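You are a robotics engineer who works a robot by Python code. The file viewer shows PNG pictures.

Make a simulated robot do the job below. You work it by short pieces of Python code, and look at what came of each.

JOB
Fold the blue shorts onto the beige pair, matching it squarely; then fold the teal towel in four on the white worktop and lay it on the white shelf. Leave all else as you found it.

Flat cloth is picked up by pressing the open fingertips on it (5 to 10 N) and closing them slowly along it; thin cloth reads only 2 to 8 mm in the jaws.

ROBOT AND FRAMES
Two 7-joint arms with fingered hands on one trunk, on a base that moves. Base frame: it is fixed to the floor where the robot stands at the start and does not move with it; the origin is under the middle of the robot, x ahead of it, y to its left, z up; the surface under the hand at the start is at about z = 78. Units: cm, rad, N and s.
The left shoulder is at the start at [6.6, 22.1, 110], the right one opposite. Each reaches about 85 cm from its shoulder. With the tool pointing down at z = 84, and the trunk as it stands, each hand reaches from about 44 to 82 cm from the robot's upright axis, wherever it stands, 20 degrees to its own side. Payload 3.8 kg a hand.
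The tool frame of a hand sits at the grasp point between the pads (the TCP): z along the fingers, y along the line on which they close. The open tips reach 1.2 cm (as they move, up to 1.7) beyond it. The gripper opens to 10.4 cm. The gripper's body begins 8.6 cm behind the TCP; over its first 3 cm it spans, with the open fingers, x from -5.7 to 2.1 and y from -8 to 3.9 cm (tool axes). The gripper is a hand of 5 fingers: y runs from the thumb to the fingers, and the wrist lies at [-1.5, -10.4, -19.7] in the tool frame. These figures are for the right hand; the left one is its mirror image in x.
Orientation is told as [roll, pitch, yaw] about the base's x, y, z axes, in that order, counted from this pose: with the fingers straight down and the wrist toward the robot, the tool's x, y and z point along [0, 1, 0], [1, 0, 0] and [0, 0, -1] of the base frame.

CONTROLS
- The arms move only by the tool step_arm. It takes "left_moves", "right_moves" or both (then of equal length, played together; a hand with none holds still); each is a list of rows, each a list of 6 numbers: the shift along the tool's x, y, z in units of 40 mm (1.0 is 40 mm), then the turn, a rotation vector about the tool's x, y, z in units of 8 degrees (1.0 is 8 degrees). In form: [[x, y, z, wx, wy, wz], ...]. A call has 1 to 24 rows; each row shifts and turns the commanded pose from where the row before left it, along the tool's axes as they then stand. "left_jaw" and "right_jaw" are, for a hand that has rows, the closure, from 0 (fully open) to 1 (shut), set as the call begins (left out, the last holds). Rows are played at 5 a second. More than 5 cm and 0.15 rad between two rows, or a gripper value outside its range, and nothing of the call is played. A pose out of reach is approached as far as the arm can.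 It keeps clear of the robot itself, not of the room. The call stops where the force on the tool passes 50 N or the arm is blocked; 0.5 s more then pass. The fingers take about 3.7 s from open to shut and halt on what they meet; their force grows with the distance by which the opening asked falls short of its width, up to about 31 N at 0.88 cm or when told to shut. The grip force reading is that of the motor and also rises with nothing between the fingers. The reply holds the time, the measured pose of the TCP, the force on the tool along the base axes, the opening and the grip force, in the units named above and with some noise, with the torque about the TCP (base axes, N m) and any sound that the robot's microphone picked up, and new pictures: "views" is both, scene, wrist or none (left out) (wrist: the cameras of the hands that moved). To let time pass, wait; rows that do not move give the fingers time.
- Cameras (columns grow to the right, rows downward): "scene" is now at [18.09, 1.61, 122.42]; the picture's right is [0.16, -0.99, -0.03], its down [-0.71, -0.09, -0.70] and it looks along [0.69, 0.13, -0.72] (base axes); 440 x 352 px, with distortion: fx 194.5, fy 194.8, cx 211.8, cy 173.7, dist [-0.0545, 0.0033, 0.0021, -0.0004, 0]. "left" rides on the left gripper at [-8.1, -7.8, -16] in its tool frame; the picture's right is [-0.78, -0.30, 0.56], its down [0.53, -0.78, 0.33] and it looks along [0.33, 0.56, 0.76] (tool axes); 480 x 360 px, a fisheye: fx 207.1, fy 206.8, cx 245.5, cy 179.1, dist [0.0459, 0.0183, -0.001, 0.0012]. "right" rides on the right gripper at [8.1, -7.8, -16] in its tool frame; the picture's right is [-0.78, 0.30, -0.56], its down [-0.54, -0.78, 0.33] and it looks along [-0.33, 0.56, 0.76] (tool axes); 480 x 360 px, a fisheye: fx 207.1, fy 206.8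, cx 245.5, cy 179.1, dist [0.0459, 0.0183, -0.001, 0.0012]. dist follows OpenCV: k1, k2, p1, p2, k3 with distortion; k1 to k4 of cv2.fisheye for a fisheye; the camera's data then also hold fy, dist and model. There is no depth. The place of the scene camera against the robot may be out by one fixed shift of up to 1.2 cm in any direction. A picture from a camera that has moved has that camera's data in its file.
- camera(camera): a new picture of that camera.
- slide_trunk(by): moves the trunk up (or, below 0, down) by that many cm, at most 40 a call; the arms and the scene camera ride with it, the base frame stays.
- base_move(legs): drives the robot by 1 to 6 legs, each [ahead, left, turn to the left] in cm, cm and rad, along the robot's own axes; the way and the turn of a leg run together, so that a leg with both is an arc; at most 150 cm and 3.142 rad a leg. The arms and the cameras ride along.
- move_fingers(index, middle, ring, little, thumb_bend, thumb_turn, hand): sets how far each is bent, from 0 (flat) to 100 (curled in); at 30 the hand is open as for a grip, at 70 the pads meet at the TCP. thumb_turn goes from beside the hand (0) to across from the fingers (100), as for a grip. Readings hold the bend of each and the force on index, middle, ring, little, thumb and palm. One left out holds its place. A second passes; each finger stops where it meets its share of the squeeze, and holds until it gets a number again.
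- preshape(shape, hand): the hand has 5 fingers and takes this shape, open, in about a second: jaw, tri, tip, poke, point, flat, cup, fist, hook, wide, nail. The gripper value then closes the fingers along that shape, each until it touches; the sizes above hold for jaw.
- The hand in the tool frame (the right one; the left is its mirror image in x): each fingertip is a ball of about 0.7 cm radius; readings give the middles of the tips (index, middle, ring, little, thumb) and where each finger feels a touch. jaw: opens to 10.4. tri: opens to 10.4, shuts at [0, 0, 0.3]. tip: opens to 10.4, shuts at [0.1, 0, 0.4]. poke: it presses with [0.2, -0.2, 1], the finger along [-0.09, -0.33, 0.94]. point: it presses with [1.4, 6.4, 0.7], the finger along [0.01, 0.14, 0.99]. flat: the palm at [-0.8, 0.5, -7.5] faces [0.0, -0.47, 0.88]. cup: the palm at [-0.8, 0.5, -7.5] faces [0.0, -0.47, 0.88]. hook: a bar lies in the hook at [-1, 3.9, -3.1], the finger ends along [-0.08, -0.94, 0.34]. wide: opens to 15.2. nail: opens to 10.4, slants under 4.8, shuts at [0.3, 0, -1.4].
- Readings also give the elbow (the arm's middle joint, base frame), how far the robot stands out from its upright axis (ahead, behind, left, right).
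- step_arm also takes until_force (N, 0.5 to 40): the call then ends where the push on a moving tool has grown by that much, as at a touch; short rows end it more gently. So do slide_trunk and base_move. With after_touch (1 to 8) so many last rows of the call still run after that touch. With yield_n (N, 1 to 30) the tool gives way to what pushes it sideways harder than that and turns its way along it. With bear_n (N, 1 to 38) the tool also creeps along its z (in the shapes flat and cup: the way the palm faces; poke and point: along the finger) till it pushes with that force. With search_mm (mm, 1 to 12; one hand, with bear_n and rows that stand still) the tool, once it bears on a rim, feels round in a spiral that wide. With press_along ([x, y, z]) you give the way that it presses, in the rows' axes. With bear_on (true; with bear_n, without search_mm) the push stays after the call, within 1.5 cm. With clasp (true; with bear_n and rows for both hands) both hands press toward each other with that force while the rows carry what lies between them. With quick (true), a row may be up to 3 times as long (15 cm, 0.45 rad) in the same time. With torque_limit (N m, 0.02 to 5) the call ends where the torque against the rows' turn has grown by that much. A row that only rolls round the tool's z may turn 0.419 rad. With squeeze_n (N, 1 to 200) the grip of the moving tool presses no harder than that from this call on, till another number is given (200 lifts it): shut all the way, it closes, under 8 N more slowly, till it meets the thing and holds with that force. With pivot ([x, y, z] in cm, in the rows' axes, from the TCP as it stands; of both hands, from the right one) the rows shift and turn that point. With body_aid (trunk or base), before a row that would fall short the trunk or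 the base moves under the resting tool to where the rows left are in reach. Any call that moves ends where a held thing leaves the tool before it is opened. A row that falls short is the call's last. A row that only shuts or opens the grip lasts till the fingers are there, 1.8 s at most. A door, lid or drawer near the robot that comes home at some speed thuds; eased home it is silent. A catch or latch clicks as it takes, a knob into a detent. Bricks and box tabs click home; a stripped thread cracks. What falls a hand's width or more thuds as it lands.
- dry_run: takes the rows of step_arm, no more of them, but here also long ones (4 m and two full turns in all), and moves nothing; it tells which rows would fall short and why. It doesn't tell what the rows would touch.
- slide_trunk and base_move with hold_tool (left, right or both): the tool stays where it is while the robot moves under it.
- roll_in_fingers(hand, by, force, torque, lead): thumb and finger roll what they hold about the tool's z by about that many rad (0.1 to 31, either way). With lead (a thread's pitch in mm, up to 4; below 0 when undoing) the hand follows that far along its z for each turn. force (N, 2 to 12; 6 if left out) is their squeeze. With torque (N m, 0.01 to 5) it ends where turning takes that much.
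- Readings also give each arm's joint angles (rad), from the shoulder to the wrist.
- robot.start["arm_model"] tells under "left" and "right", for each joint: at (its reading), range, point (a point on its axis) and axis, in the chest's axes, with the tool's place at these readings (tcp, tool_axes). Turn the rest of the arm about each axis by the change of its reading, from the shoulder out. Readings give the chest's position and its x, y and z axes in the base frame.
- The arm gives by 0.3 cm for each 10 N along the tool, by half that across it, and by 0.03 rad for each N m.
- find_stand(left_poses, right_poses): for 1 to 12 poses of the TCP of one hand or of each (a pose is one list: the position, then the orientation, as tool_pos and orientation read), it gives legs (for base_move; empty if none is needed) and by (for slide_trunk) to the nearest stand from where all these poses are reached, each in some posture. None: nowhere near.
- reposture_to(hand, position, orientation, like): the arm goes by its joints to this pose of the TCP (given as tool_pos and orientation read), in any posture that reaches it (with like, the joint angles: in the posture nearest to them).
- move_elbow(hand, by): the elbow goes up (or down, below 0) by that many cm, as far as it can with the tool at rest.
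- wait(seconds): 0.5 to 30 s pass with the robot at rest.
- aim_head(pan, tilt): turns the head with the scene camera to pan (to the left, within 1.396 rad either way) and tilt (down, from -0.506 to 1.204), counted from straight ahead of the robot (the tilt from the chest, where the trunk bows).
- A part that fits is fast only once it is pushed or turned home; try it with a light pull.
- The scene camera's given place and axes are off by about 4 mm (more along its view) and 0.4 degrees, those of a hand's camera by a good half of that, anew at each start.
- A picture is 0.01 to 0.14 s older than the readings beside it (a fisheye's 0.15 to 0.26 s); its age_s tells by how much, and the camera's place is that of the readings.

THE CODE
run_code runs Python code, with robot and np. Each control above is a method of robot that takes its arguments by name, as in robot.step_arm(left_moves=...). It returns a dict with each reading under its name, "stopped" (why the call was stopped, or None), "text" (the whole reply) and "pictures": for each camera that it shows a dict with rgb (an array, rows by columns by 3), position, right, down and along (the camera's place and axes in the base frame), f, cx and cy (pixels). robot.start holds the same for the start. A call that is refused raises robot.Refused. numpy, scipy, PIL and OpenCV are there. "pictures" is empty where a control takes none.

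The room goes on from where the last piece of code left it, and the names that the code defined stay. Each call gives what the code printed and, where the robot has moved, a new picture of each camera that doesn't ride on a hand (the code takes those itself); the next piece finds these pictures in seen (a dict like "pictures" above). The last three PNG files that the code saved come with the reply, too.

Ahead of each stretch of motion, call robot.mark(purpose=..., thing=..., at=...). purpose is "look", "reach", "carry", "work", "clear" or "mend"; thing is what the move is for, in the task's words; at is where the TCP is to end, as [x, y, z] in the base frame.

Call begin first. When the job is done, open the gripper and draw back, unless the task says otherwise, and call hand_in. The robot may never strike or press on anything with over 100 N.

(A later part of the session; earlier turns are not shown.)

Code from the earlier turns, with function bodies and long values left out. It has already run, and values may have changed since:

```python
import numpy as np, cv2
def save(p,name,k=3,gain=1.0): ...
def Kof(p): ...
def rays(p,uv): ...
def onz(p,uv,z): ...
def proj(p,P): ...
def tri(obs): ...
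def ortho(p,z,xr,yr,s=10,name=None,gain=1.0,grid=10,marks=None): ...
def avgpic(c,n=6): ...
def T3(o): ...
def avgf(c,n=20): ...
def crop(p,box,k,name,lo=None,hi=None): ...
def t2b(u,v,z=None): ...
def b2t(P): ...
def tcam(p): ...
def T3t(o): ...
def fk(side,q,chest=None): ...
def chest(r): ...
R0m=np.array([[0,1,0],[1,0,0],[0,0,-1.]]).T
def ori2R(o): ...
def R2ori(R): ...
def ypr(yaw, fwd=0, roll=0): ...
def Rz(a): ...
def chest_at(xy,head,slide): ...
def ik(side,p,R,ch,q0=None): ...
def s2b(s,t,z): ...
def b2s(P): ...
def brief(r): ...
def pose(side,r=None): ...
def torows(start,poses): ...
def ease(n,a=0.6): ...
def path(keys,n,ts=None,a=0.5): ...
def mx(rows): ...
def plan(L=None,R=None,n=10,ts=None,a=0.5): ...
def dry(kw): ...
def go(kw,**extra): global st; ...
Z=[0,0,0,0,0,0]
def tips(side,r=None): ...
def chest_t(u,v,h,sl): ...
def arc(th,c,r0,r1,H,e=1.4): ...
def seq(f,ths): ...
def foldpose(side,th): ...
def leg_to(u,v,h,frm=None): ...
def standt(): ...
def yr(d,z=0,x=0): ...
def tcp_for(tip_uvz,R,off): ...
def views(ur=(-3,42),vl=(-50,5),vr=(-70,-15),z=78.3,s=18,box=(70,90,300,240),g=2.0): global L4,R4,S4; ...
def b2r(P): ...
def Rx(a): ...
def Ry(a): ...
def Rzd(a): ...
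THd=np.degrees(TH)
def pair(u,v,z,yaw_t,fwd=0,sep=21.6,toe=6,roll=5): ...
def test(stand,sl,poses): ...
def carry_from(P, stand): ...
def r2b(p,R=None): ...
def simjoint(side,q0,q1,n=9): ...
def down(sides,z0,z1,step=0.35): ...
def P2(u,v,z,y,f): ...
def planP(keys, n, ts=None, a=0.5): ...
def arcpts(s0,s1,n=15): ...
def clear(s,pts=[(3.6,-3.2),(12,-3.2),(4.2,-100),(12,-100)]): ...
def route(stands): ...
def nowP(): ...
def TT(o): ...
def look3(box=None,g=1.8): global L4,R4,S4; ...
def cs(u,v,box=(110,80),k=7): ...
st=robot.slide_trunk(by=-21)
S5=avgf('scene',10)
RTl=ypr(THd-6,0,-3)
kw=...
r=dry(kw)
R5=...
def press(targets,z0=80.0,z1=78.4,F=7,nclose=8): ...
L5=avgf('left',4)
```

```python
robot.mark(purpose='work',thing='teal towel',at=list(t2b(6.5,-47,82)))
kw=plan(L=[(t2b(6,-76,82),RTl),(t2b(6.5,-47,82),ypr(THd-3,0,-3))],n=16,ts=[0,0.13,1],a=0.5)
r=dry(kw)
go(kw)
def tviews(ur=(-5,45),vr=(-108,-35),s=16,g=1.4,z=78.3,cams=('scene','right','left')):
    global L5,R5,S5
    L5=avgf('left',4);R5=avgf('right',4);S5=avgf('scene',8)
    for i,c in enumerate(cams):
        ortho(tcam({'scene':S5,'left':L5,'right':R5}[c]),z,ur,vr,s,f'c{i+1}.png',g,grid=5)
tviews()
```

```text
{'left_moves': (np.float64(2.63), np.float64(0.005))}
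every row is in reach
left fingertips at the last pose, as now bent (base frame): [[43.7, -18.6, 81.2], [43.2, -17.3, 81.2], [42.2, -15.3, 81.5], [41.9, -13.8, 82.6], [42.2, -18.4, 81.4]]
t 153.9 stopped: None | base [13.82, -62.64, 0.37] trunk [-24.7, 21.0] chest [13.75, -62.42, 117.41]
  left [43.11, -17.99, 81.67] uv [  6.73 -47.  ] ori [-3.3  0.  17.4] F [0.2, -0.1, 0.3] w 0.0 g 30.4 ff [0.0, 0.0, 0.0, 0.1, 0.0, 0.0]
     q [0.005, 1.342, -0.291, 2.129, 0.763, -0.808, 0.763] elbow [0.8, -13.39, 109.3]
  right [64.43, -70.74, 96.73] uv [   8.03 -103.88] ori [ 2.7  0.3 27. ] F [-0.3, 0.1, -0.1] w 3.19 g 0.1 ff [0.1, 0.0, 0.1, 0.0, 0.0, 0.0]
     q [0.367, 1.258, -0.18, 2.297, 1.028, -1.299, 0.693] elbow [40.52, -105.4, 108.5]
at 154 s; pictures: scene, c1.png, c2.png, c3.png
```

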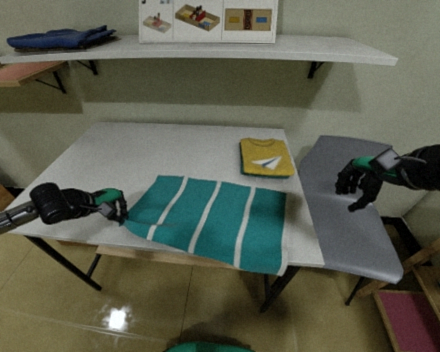

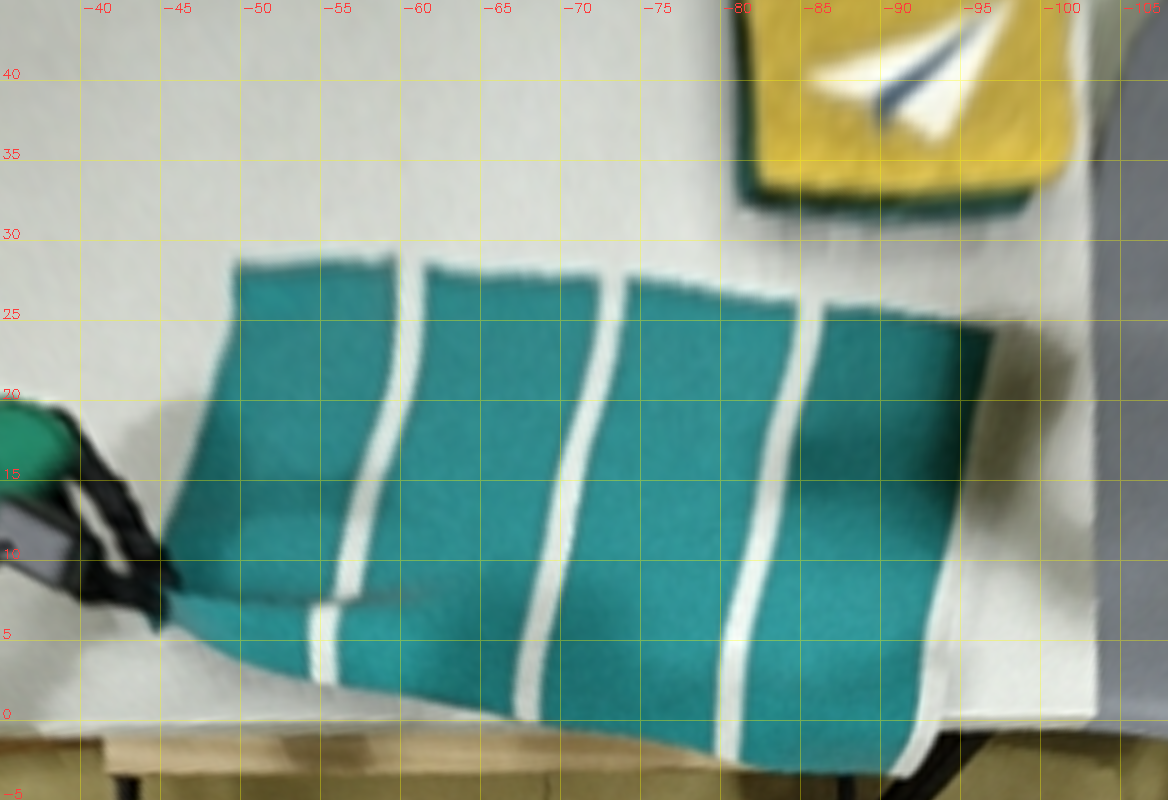

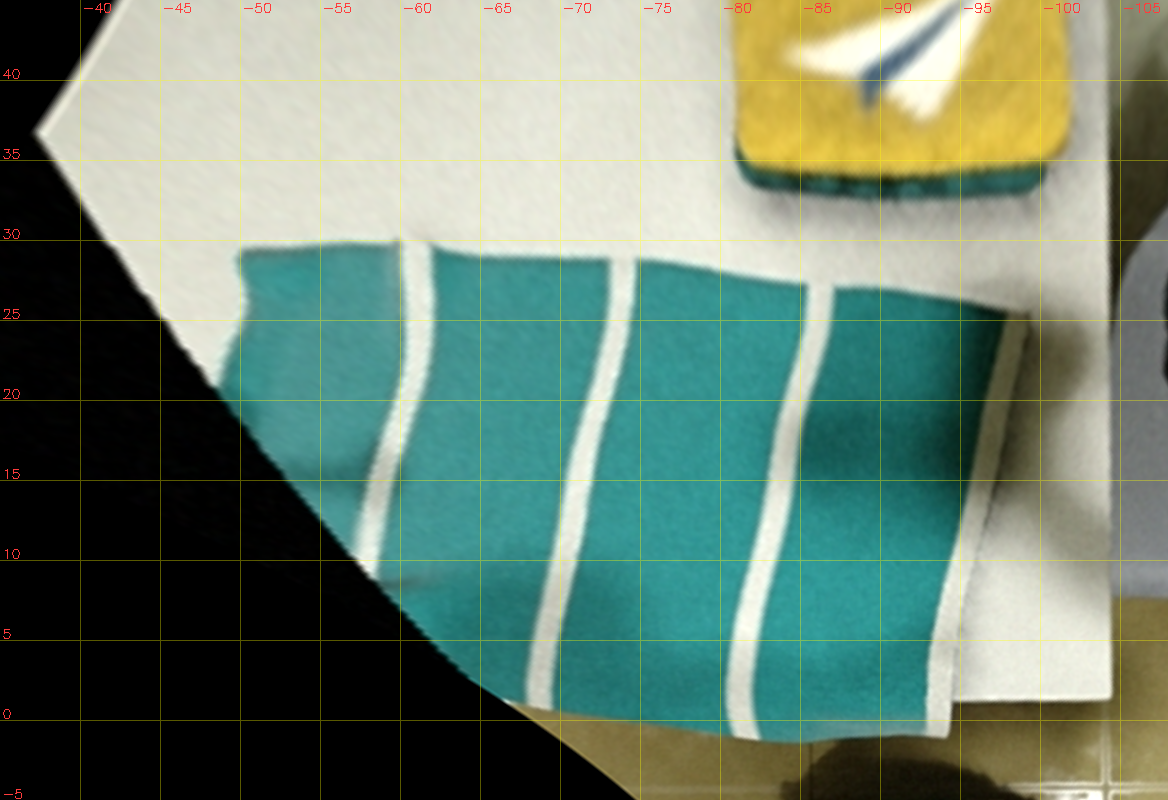

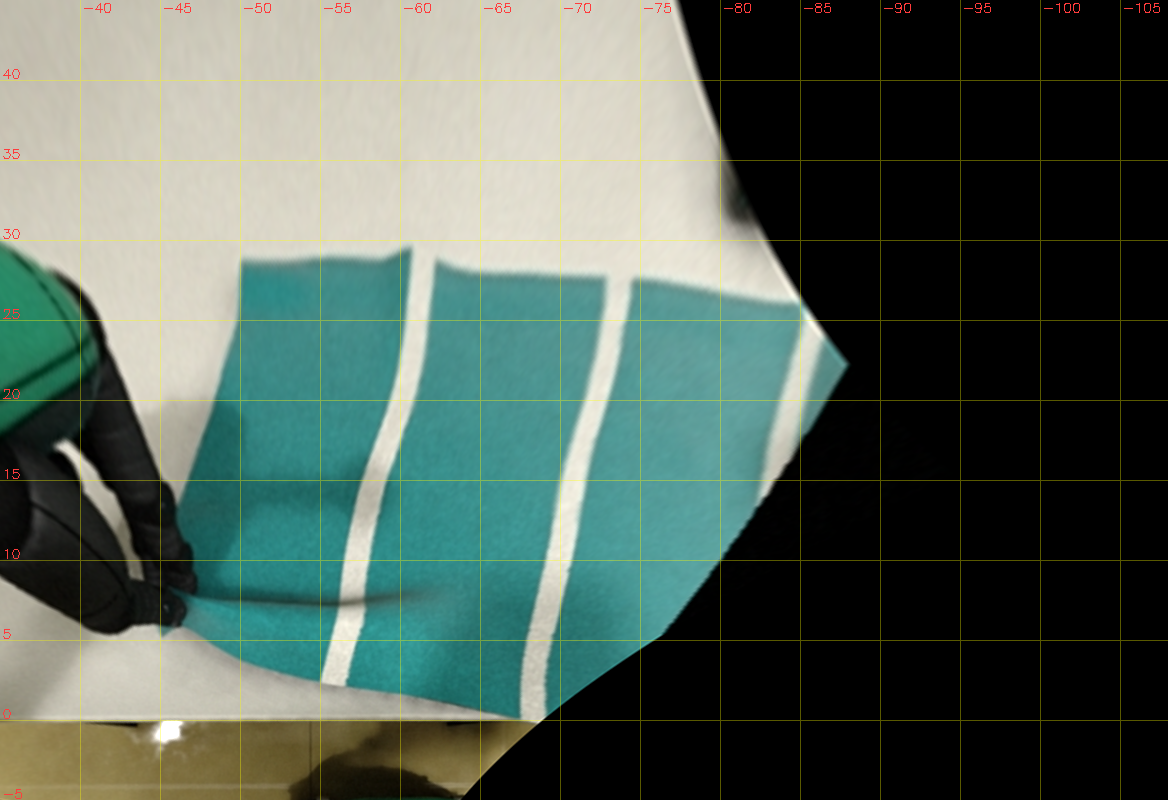

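```python
def opp(u,v,z,yaw_t,lean=0,tilt=0,sep=22.3,near='right'):
    # fold line along u (turned by yaw_t); lean: tops toward the robot; tilt: tops toward +v
    c=t2b(u,v,z); Y=Rzd(yaw_t+THd); out={}
    for s,g in (('left',1),('right',-1)):
        k=-1 if s==near else 1
        out[s]=(c+Y@np.array([k*sep/2,0,0]),Y@Rx(-tilt)@Ry(-(lean if k>0 else lean*0.3))@Rzd(-g*86)@R0m)
    return out
qL0=[0.7,0.6,-0.4,1.7,0.9,-1.3,-0.4];qR0=[0.7,0.6,-0.4,1.7,0.9,-1.3,-0.4]
for near in ['right','left']:
  for stand,sl in [((-36.4,-78.4,0.5),6.4),((-31,-70,0),6.4)]:
    print(near)
    test(stand,sl,[opp(13.7,-71.7,79.4,-10,near=near),opp(18,-76,104,0,20,near=near),opp(18,-54,80.5,0,5,15,near=near)])
```

```text
right
stand (-36.4, -78.4, 0.5) 6.4
    [ 1.19 -0.01 -0.48  0.49  1.06 -1.44 -1.53] 0.0 [ 0.56  0.26 -0.86  1.85  0.73 -1.29 -0.35] 0.0
    [ 1.32  0.14 -0.55  1.13  1.06 -1.48 -1.04] 0.0 [ 1.05  0.29 -0.62  1.95  1.19 -1.73 -0.34] 0.0
    [ 1.31  0.32 -0.61  0.19  1.62 -1.42 -1.91] 1.9 [ 1.03 -0.37 -1.07  0.93  0.73 -1.31 -0.45] 0.0
right
stand (-31, -70, 0) 6.4
    [ 0.99  0.02 -0.63  0.94  1.07 -1.41 -1.21] 0.0 [ 0.36  0.55 -0.77  2.16  0.8  -1.27 -0.37] 0.0
    [ 1.26  0.08 -0.65  1.34  0.98 -1.47 -0.79] 0.0 [ 0.91  0.55 -0.46  2.24  1.39 -1.75 -0.31] 0.0
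    [ 0.89  0.32 -0.28  0.92  1.33 -1.47 -1.52] 0.0 [ 0.79 -0.06 -1.06  1.54  0.64 -1.51 -0.35] 0.0
left
stand (-36.4, -78.4, 0.5) 6.4
    [ 0.47  0.61 -0.59  1.91  1.24 -1.43 -0.97] 0.0 [ 1.06 -0.04 -0.6   0.78  0.96 -1.2  -0.97] 0.0
    [ 1.02  0.39 -0.55  2.    1.28 -1.75 -0.4 ] 0.0 [ 1.34  0.07 -0.58  1.09  1.02 -1.44 -0.98] 0.0
    [ 0.27  0.63 -0.01  1.64  1.53 -1.58 -1.37] 0.0 [ 1.43 -0.37 -1.57  0.38  1.57 -0.74 -0.86] 8.4
left
stand (-31, -70, 0) 6.4
    [ 0.47  0.53 -0.78  2.04  1.06 -1.36 -0.73] 0.0 [ 0.82  0.26 -0.6   1.3   1.04 -1.32 -0.86] 0.0
    [ 1.04  0.21 -0.7   2.08  1.13 -1.75 -0.17] 0.0 [ 1.17  0.33 -0.52  1.5   1.13 -1.55 -0.91] 0.0
    [ 0.07  0.63 -0.08  1.96  1.47 -1.4  -1.19] 0.0 [ 1.45 -0.37 -1.57  0.31  1.65 -0.97 -0.95] 1.9
at 154 s; pictures: none, as the robot has not moved
```

```python
robot.mark(purpose='clear',thing='teal towel',at=list(t2b(4.6,-47.2,80)))
Rl=ypr(THd-6,0,-3)
kw=plan(L=[(t2b(4.7,-47.2,79.8),Rl)],n=4); go(kw)
go({'left_moves':[Z]*5+[yr(0,-0.6),yr(0,-1.6),yr(0,-2.2)]},left_jaw=0.62)
E=(-31,-68.5,0)
GF=opp(13.7,-71.7,85,-10)
Pn=carry_from(GF,E)
kw=plan(L=[Pn['left']],R=[Pn['right']],n=16)
r=dry(kw)
```

```text
t 155.4 stopped: None | base [13.82, -62.64, 0.37] trunk [-24.7, 21.0] chest [13.75, -62.43, 117.41]
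  left [41.23, -18.95, 79.85] uv [  4.63 -47.24] ori [-2.8  0.  14.9] F [0.5, -0.2, 0.3] w 0.0 g 31.2 ff [0.0, 0.0, 0.0, 0.0, 0.0, 0.0]
     q [-0.11, 1.41, -0.279, 2.157, 0.696, -0.71, 0.822] elbow [0.2, -13.18, 110.99]
  right [64.43, -70.75, 96.72] uv [   8.02 -103.89] ori [ 2.7  0.3 27. ] F [-0.1, 0.1, 0.0] w 3.19 g 0.0 ff [0.1, 0.0, 0.0, 0.1, 0.0, 0.0]
     q [0.367, 1.258, -0.18, 2.297, 1.028, -1.299, 0.693] elbow [40.52, -105.4, 108.5]
t 158.2 stopped: None | base [13.82, -62.64, 0.37] trunk [-24.7, 21.0] chest [13.75, -62.43, 117.41]
  left [41.17, -18.7, 84.19] uv [  4.66 -46.98] ori [-2.8  0.  15. ] F [0.0, 0.3, 0.1] w 4.03 g 0.0 ff [0.0, 0.0, 0.0, 0.1, 0.1, 0.1]
     q [-0.124, 1.672, -0.243, 2.231, 0.789, -0.627, 0.983] elbow [1.71, -12.1, 118.49]
  right [64.43, -70.75, 96.72] uv [   8.02 -103.89] ori [ 2.7  0.3 27. ] F [0.0, 0.2, 0.0] w 3.19 g 0.0 ff [0.0, 0.0, 0.1, 0.1, 0.0, 0.1]
     q [0.367, 1.258, -0.18, 2.295, 1.028, -1.299, 0.693] elbow [40.52, -105.4, 108.5]
{'left_moves': (np.float64(3.12), np.float64(0.125)), 'right_moves': (np.float64(2.34), np.float64(0.098))}
every row is in reach
left fingertips at the last pose, as now bent (base frame): [[67.6, -50.2, 84.6], [69.2, -49.8, 84.7], [70.8, -49.4, 85.0], [72.3, -49.1, 86.2], [66.7, -44.7, 84.7]]
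right fingertips at the last pose, as now bent (base frame): [[44.9, -49.4, 84.6], [46.5, -49.1, 84.7], [48.1, -49.0, 85.0], [49.6, -48.6, 86.2], [46.0, -54.0, 84.7]]
at 158 s; pictures: scene
```

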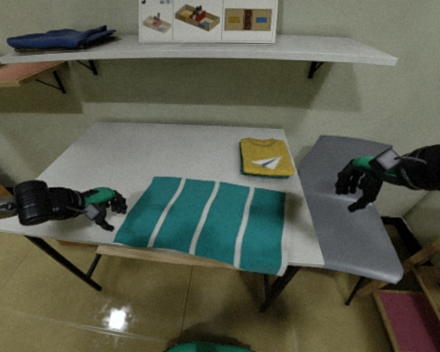

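```python
robot.mark(purpose='reach',thing='teal towel',at=list(opp(13.7,-71.7,79.4,-10)['left'][0]))
st=robot.move_elbow(hand='left',by=-14); print(st['left_joint angles'],st['left_elbow'])
if st['left_joint angles'][1]<1.4:
    kw=plan(L=[Pn['left']],R=[Pn['right']],n=16)
    go(kw,right_jaw=0.62)
    st=robot.base_move(legs=route([E])); brief(st); print(standt())
    L5=avgf('left',4);R5=avgf('right',4);S5=avgf('scene',8)
    for i,(p,s) in enumerate([(L5,'left'),(R5,'right'),(S5,None)]):
        ortho(tcam(p),78.3,(-6,36),(-102,-40),18,f'c{i+1}.png',1.4,grid=5,marks=b2t(tips(s)) if s else None)
```

```text
[0.956, 1.592, -1.288, 2.225, 0.82, -0.684, 0.874] [0.69, -12.41, 116.19]
at 161 s; pictures: scene
```

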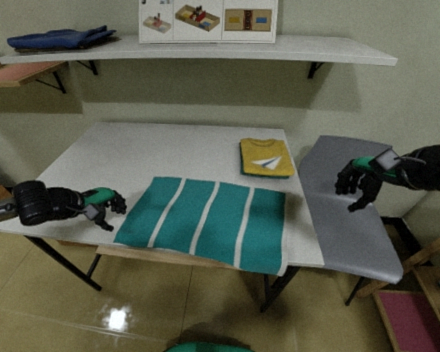

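```python
ch=chest(st); qq=np.array(st['left_joint angles'])
for p,R in path([pose('left'),Pn['left']],16): qq,e=ik('left',p,R,ch,qq)
print(qq,e)
if qq[1]<1.0:
    kw=plan(L=[Pn['left']],R=[Pn['right']],n=16)
    go(kw,right_jaw=0.62)
    st=robot.base_move(legs=route([E])); brief(st); print(standt())
    L5=avgf('left',4);R5=avgf('right',4);S5=avgf('scene',8)
    for i,(p,s) in enumerate([(L5,'left'),(R5,'right'),(S5,None)]):
        ortho(tcam(p),78.3,(-6,36),(-102,-40),18,f'c{i+1}.png',1.4,grid=5,marks=b2t(tips(s)) if s else None)
```

```text
[ 1.32  0.15 -1.26  0.9   1.7  -1.19 -1.1 ] 1.2710621571833578e-05
t 164.5 stopped: None | base [13.82, -62.64, 0.37] trunk [-24.7, 21.0] chest [13.75, -62.42, 117.44]
  left [67.64, -47.25, 85.17] uv [ 19.33 -83.05] ori [ -0.2  -0.3 -74.5] F [0.0, 0.2, -0.2] w 4.03 g 0.1 ff [0.0, 0.0, 0.1, 0.0, 0.0, 0.0]
     q [1.319, 0.152, -1.26, 0.902, 1.703, -1.194, -1.094] elbow [34.49, -28.81, 107.3]
  right [45.63, -51.64, 84.97] uv [ -2.81 -79.37] ori [-0.3  0.1 97. ] F [0.3, 0.0, -0.3] w 3.84 g 0.1 ff [0.0, 0.1, 0.0, 0.1, 0.0, 0.0]
     q [0.579, 0.719, -0.859, 2.239, 0.984, -1.241, -0.211] elbow [43.3, -93.41, 96.89]
[ 5.49  9.89 -0.01] [18. 18. 18. 18. 18. 17. 17. 17. 17. 17. 17. 17. 17. 17. 17.]
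t 166.3 stopped: None | base [15.29, -51.99, 0.365] trunk [-24.7, 21.0] chest [15.59, -51.72, 117.47]
  left [69.64, -37.06, 85.19] uv [ 24.81 -74.22] ori [ -0.2  -0.2 -75. ] F [0.0, 0.1, 0.1] w 4.03 g 0.1 ff [0.0, 0.0, 0.0, 0.1, 0.0, 0.0]
     q [1.319, 0.152, -1.26, 0.904, 1.703, -1.194, -1.093] elbow [36.6, -18.09, 107.32]
  right [47.6, -41.23, 85.01] uv [  2.72 -70.33] ori [ 0.1 -0.1 96.8] F [-0.1, -0.1, -0.2] w 3.84 g 0.1 ff [0.0, 0.0, 0.0, 0.0, 0.0, 0.0]
     q [0.581, 0.719, -0.855, 2.232, 1.002, -1.239, -0.223] elbow [44.91, -82.9, 96.9]
[-31.31 -68.97   0.21]
at 166 s; pictures: scene, c1.png, c2.png, c3.png
```

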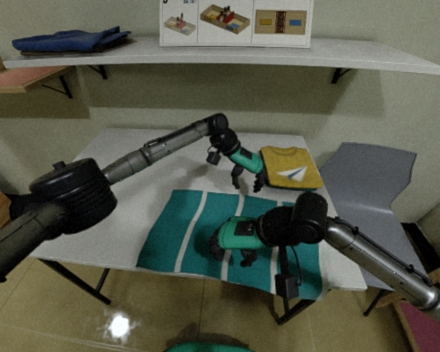

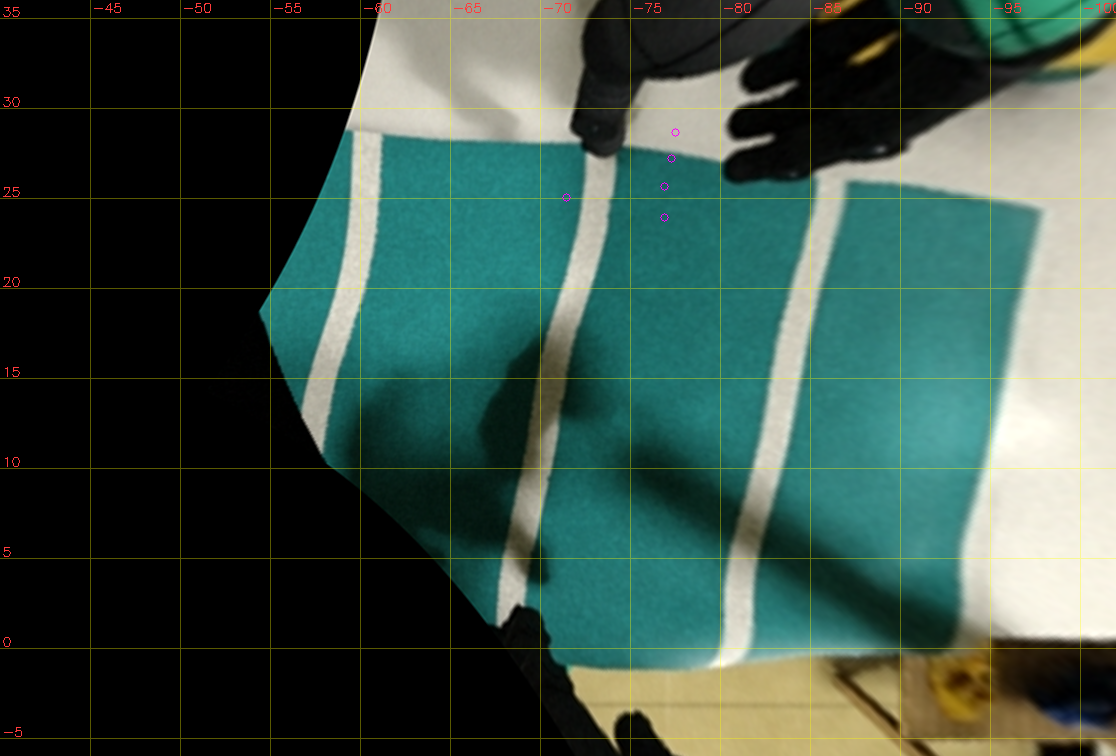

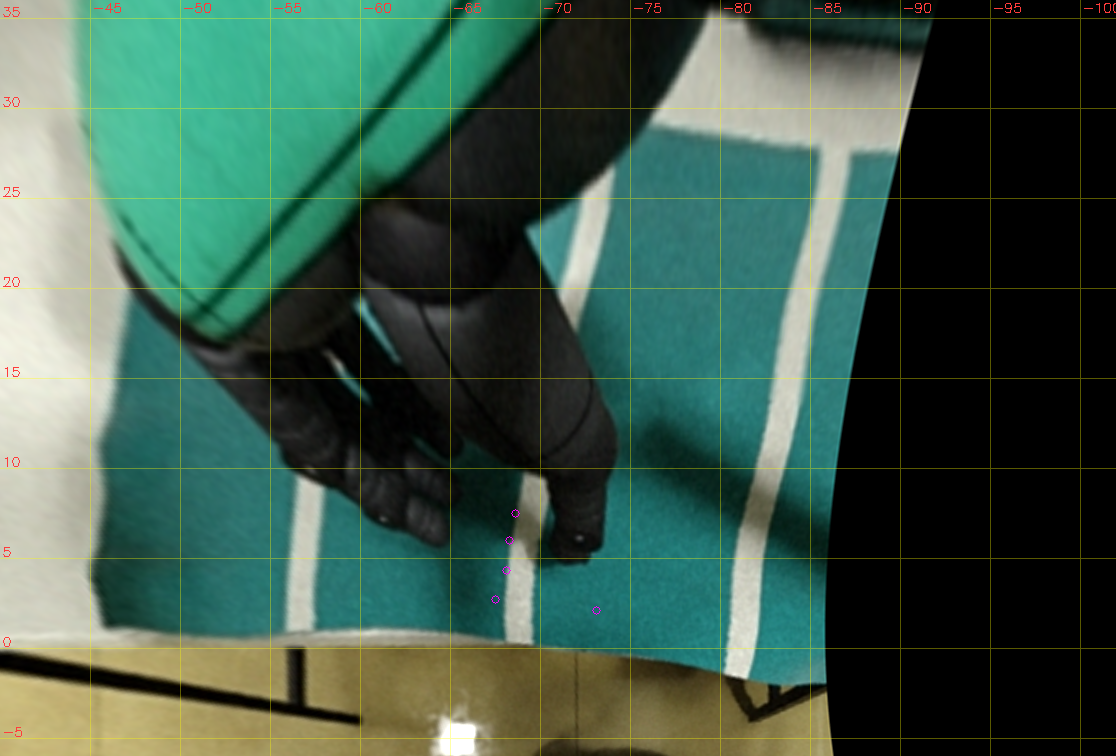

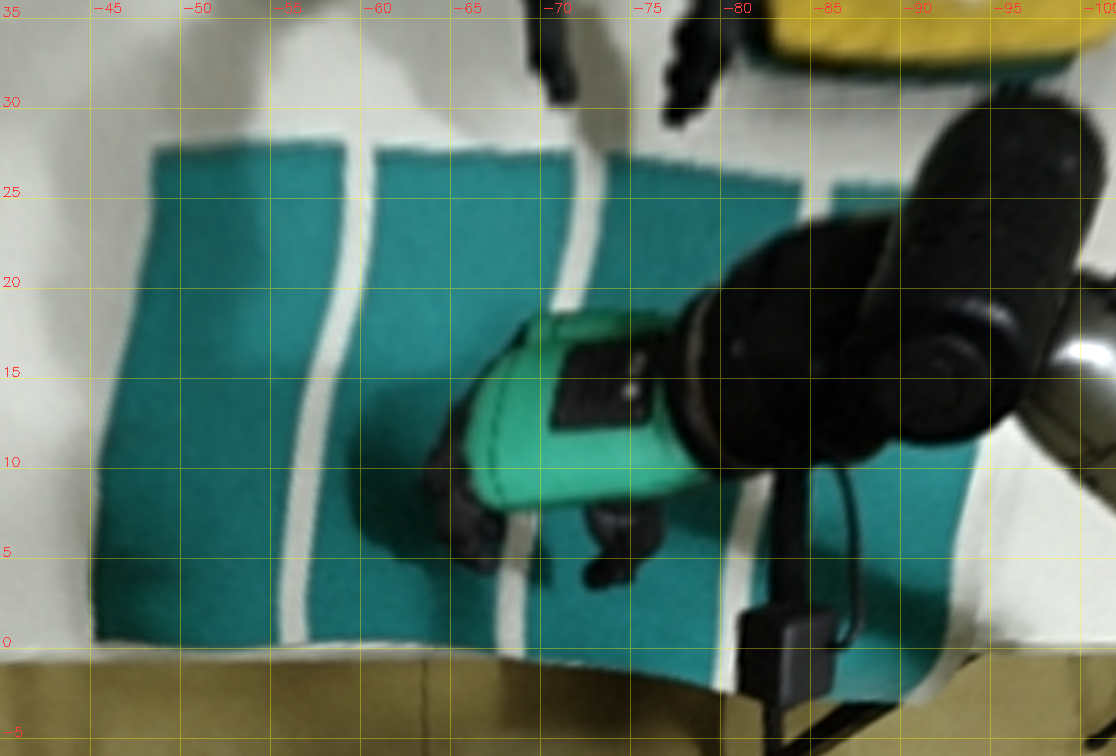

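```python
RL1=ypr(THd-96);RR1=ypr(THd+83)
press({'left':(25.2,-73.9,RL1),'right':(2.6,-69.6,RR1)},z0=80.2,nclose=9)
L5=avgf('left',4);R5=avgf('right',4); save(L5,'c1.png',2,1.5); save(R5,'c2.png',2,1.5)
```

```text
t 169.9 stopped: stopped in row 8 (right hand): the force on the tool changed by as much as was asked; the commanded pose now lies on the row's line, as far along as the tool got | base [15.29, -52.0, 0.365] trunk [-24.7, 21.0] chest [15.54, -51.67, 117.48]
  left [69.9, -36.63, 79.34] uv [ 25.2  -73.91] ori [ -0.1  -0.3 -75. ] F [-0.4, 0.3, 3.0] w 3.84 g 0.1 ff [0.0, 0.0, 0.0, 0.0, 0.0, 0.0]
     q [1.246, 0.068, -1.243, 0.716, 1.686, -1.15, -1.244] elbow [36.79, -20.69, 105.3]
  right [47.21, -40.49, 79.3] uv [  2.61 -69.5 ] ori [ -0.1   0.1 103.8] F [0.7, -0.2, 1.9] w 3.96 g 0.0 ff [0.0, 0.0, 0.0, 0.0, 0.0, 0.0]
     q [0.548, 0.684, -0.935, 2.091, 1.012, -1.141, -0.433] elbow [43.99, -82.21, 95.81]
t 171.2 stopped: None | base [15.29, -52.0, 0.365] trunk [-24.7, 21.0] chest [15.5, -51.67, 117.48]
  left [69.89, -36.64, 79.26] uv [ 25.19 -73.92] ori [  0.   -0.1 -75.2] F [-0.3, 0.9, 5.1] w 4.06 g 0.0 ff [0.0, 0.0, 0.0, 0.1, 0.0, 0.1]
     q [1.246, 0.065, -1.244, 0.71, 1.684, -1.15, -1.25] elbow [36.81, -20.8, 105.28]
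  right [47.2, -40.5, 79.21] uv [  2.6  -69.51] ori [ -0.1   0.1 103.9] F [0.1, -0.7, 6.6] w 4.06 g 0.1 ff [0.1, 0.0, 0.1, 0.1, 0.0, 0.0]
     q [0.546, 0.684, -0.935, 2.087, 1.014, -1.138, -0.438] elbow [44.0, -82.3, 95.81]
t 175.1 stopped: None | base [15.29, -52.0, 0.365] trunk [-24.7, 21.0] chest [15.5, -51.68, 117.48]
  left [69.95, -36.58, 79.29] uv [ 25.27 -73.88] ori [  0.   -0.1 -75.2] F [0.1, 1.1, 6.9] w 0.0 g 31.1 ff [0.0, 0.1, 0.0, 0.1, 0.0, 0.0]
     q [1.246, 0.063, -1.241, 0.705, 1.682, -1.152, -1.253] elbow [36.89, -20.9, 105.4]
  right [47.25, -40.47, 79.27] uv [  2.66 -69.5 ] ori [ -0.3   0.  103.8] F [2.2, -0.3, 7.0] w 0.0 g 31.5 ff [0.1, 0.1, 0.0, 0.1, 0.0, 0.1]
     q [0.546, 0.686, -0.935, 2.089, 1.012, -1.138, -0.436] elbow [44.0, -82.3, 95.81]
at 175 s; pictures: scene, c1.png, c2.png
```

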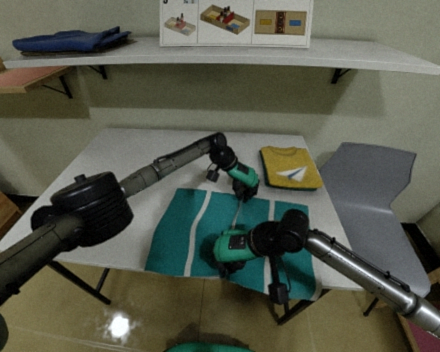

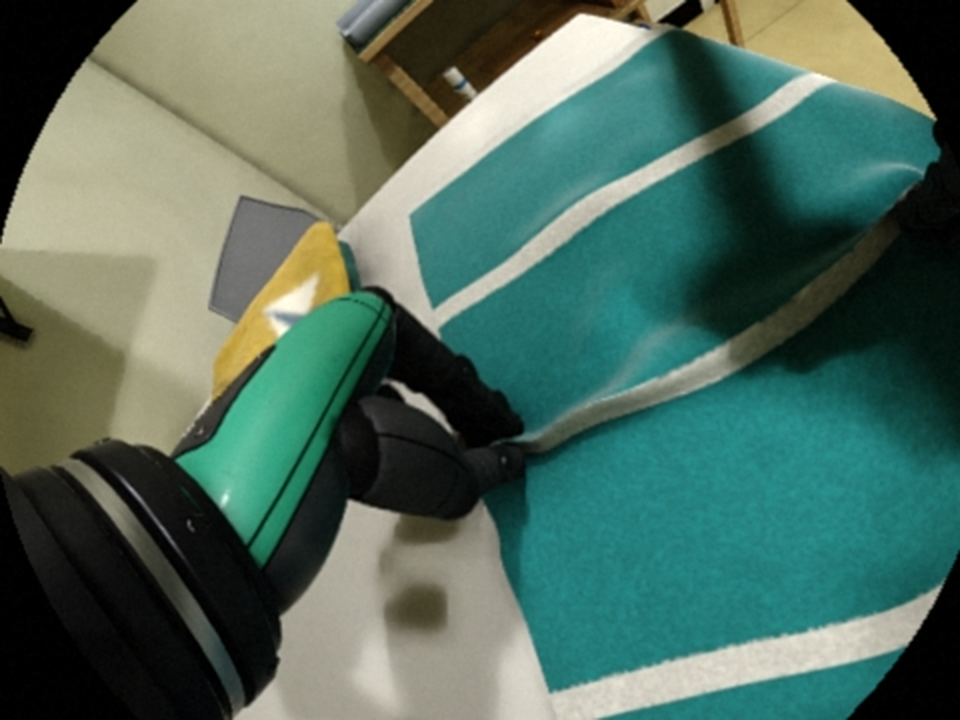

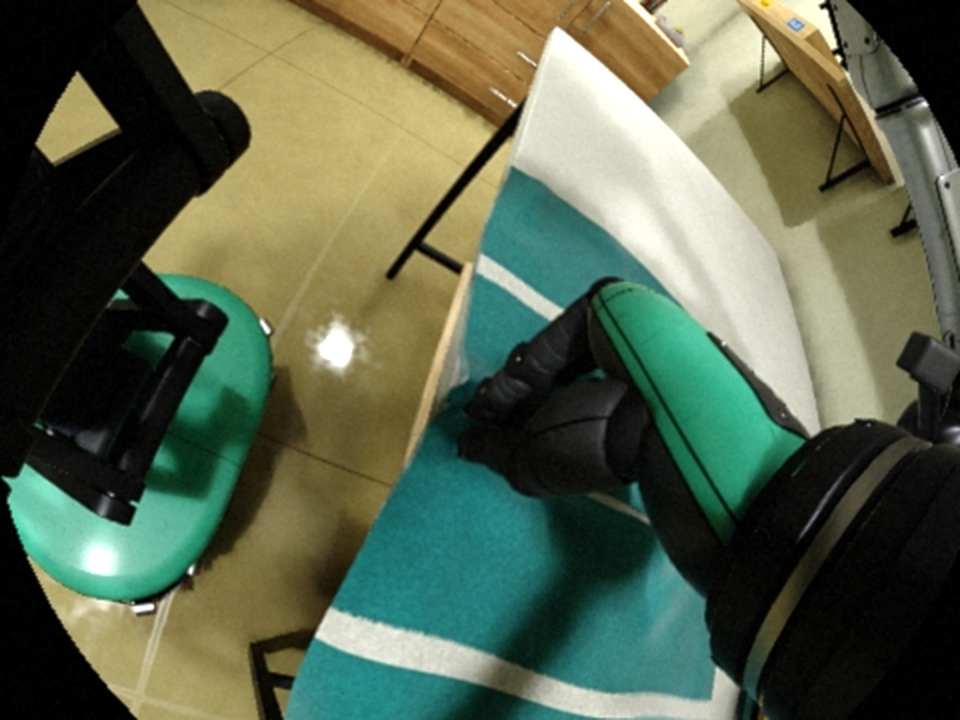

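```python
def OP(u,v,z,yaw,lean,tilt):
    c=t2b(u,v,z); Y=Rzd(yaw+THd); w=np.clip(-yaw/11,0,1); out={}
    out['left']=(c+Y@np.array([11.55,0,0]),Rzd(THd)@Rx(-tilt)@Ry(-lean)@Rzd(-90-6*w)@R0m)
    out['right']=(c-Y@np.array([11.55,0,0]),Rzd(THd)@Rx(-tilt)@Ry(-lean*0.2)@Rzd(86-3*w)@R0m)
    return out
PAIR=OP
a0=(13.96,-71.7,79.3,-11,0,0);a1=(14.3,-72,88,-9,6,0);a2=(15.5,-73.5,97,-4,15,0);a3=(17.7,-76,104,0,18,0)
a4=(17.7,-66,92,0,12,6);a5=(17.7,-53.0,80.3,0,3,15)
r=dry(planP([a0,a1,a2,a3,a4,a5],24))
if r['text'].startswith('every'):
    robot.mark(purpose='work',thing='teal towel',at=list(OP(*a5)['left'][0]))
    kw=planP([a0,a1,a2,a3],15,a=0.7)
    go(kw)
    look3(g=1.5)
```

```text
{'left_moves': (np.float64(4.95), np.float64(0.047)), 'right_moves': (np.float64(4.95), np.float64(0.034))}
every row is in reach
left fingertips at the last pose, as now bent (base frame): [[65.9, -16.3, 79.6], [67.3, -15.7, 79.7], [68.9, -14.6, 80.1], [70.2, -13.9, 81.5], [66.0, -14.7, 79.3]]
right fingertips at the last pose, as now bent (base frame): [[44.1, -23.7, 79.3], [45.5, -23.5, 79.4], [47.4, -23.1, 80.0], [48.7, -22.3, 81.2], [44.8, -24.7, 79.7]]
t 178.5 stopped: None | base [15.29, -52.0, 0.365] trunk [-24.7, 21.0] chest [15.63, -51.64, 117.4]
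  left [74.34, -37.16, 103.55] uv [ 29.17 -75.97] ori [ 18.    0.1 -69.4] F [-0.1, -1.3, -0.1] w 0.0 g 31.4 ff [0.1, 0.1, 0.0, 0.1, 0.0, 0.0]
     q [1.569, 0.216, -1.185, 1.157, 1.525, -1.173, -0.815] elbow [37.22, -15.79, 114.6]
  right [53.0, -45.35, 103.68] uv [  6.31 -76.09] ori [ -3.3   0.  106.4] F [0.4, 0.4, -0.6] w 0.0 g 30.9 ff [0.0, 0.0, 0.0, 0.1, 0.0, 0.0]
     q [0.976, 0.737, -0.571, 2.197, 1.543, -1.595, -0.323] elbow [51.38, -81.39, 104.0]
at 179 s; pictures: scene, c1.png, c2.png, c3.png
```

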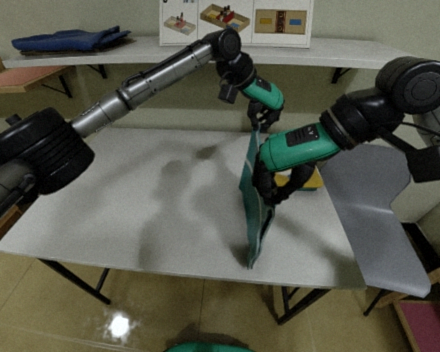

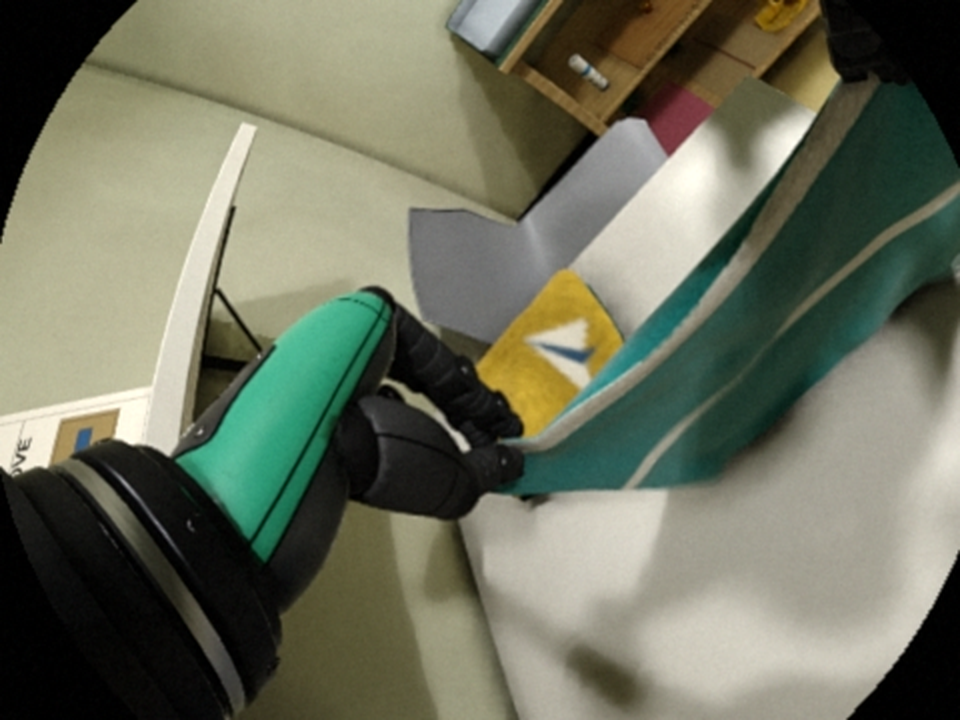

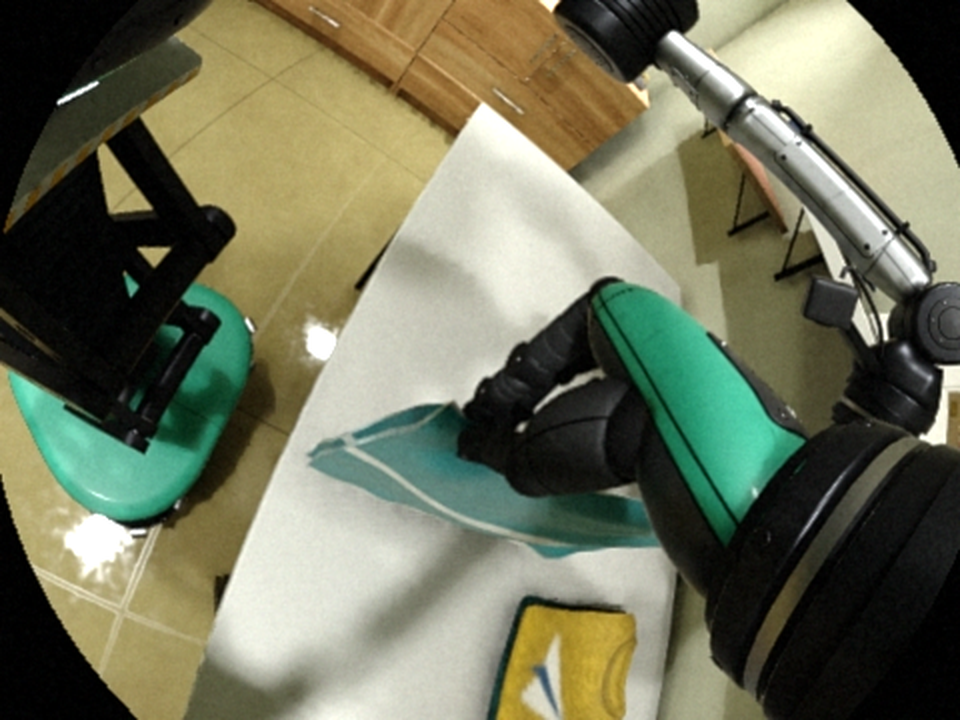

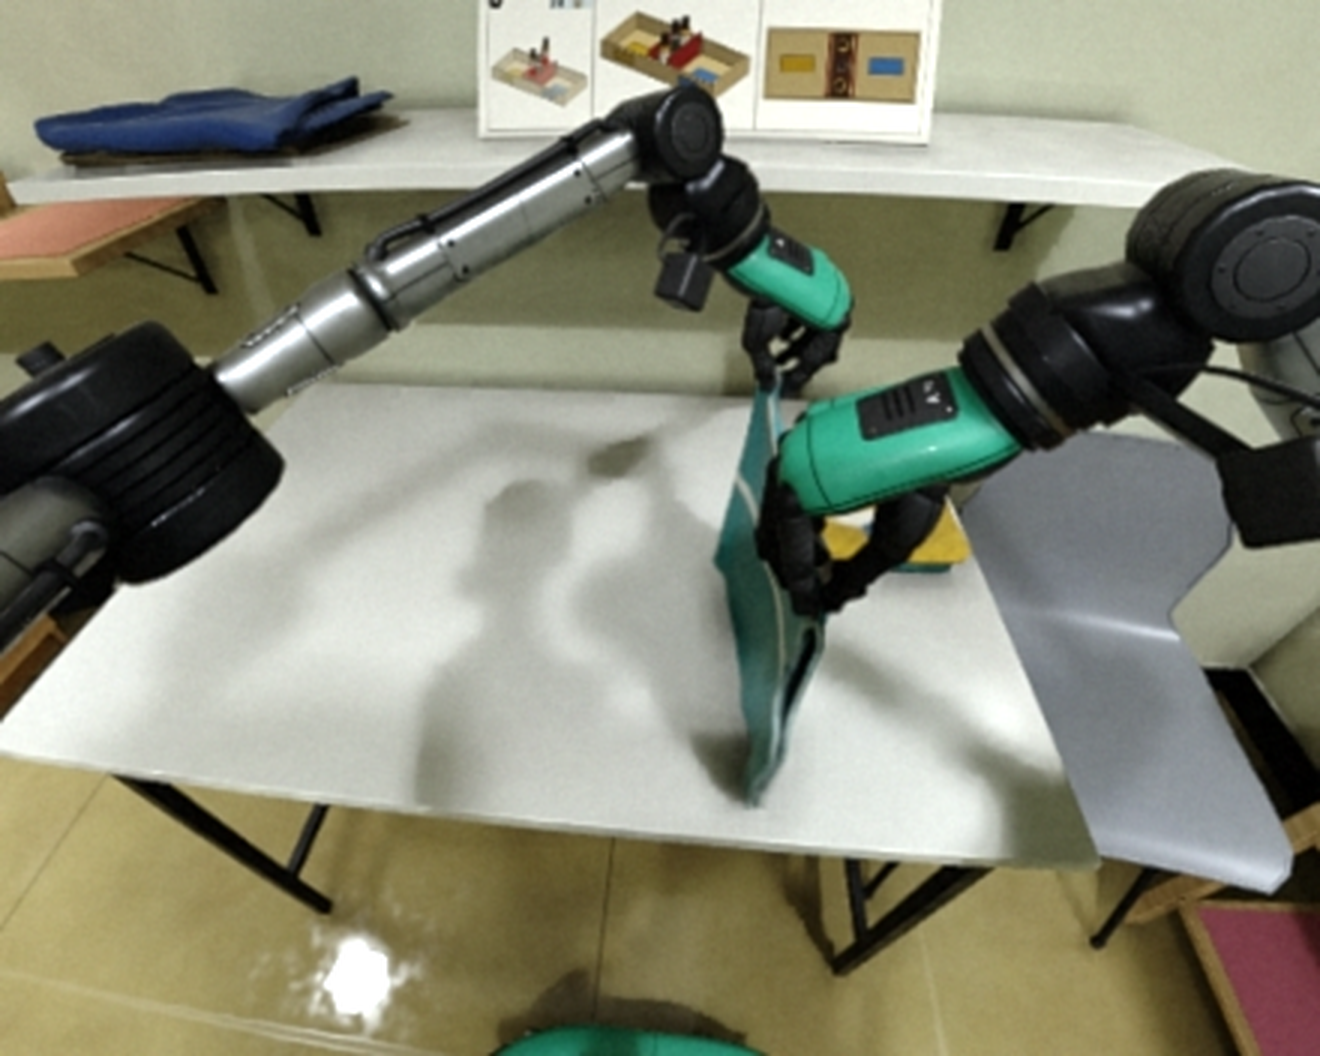

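```python
a3=(17.7,-76,103.7,0,18,0)
a5=(17.7,-50.7,80.4,0,5,18)
kw=planP([a3,(17.7,-72.3,101,0,17,2),(17.7,-62.5,92.3,0,13,9),(17.7,-55,84.6,0,8,15),a5],16,ts=[0,0.14,0.52,0.83,1],a=0.5)
r=dry(kw)
if r['text'].startswith('every'):
    go(kw)
    tviews(ur=(-3,40),vr=(-90,-40),s=22)
```

```text
{'left_moves': (np.float64(2.78), np.float64(0.034)), 'right_moves': (np.float64(2.78), np.float64(0.027))}
every row is in reach
left fingertips at the last pose, as now bent (base frame): [[65.2, -14.2, 80.1], [66.5, -13.6, 80.2], [68.1, -12.5, 80.7], [69.3, -11.7, 82.1], [65.2, -12.7, 79.7]]
right fingertips at the last pose, as now bent (base frame): [[42.9, -21.5, 79.8], [44.4, -21.3, 80.0], [46.4, -20.8, 80.5], [47.6, -19.9, 81.8], [43.6, -22.5, 80.3]]
t 184.1 stopped: None | base [15.29, -52.0, 0.365] trunk [-24.7, 21.0] chest [15.62, -51.63, 117.48]
  left [65.49, -13.51, 80.49] uv [ 29.25 -50.72] ori [  5.3 -18.  -69.2] F [0.3, -1.2, 2.0] w 0.0 g 31.1 ff [0.0, 0.0, 0.0, 0.1, 0.0, 0.0]
     q [1.134, 0.466, -0.937, 0.62, 1.991, -1.34, -1.766] elbow [29.92, -10.7, 104.21]
  right [43.69, -21.58, 80.54] uv [  6.   -50.57] ori [ -2.2  17.7 107. ] F [0.4, 0.3, -0.3] w 0.0 g 30.9 ff [0.1, 0.0, 0.0, 0.1, 0.1, 0.0]
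     q [1.091, -0.058, -1.372, 1.396, 0.956, -1.328, -0.159] elbow [48.3, -57.89, 101.21]
at 184 s; pictures: scene, c1.png, c2.png, c3.png
```

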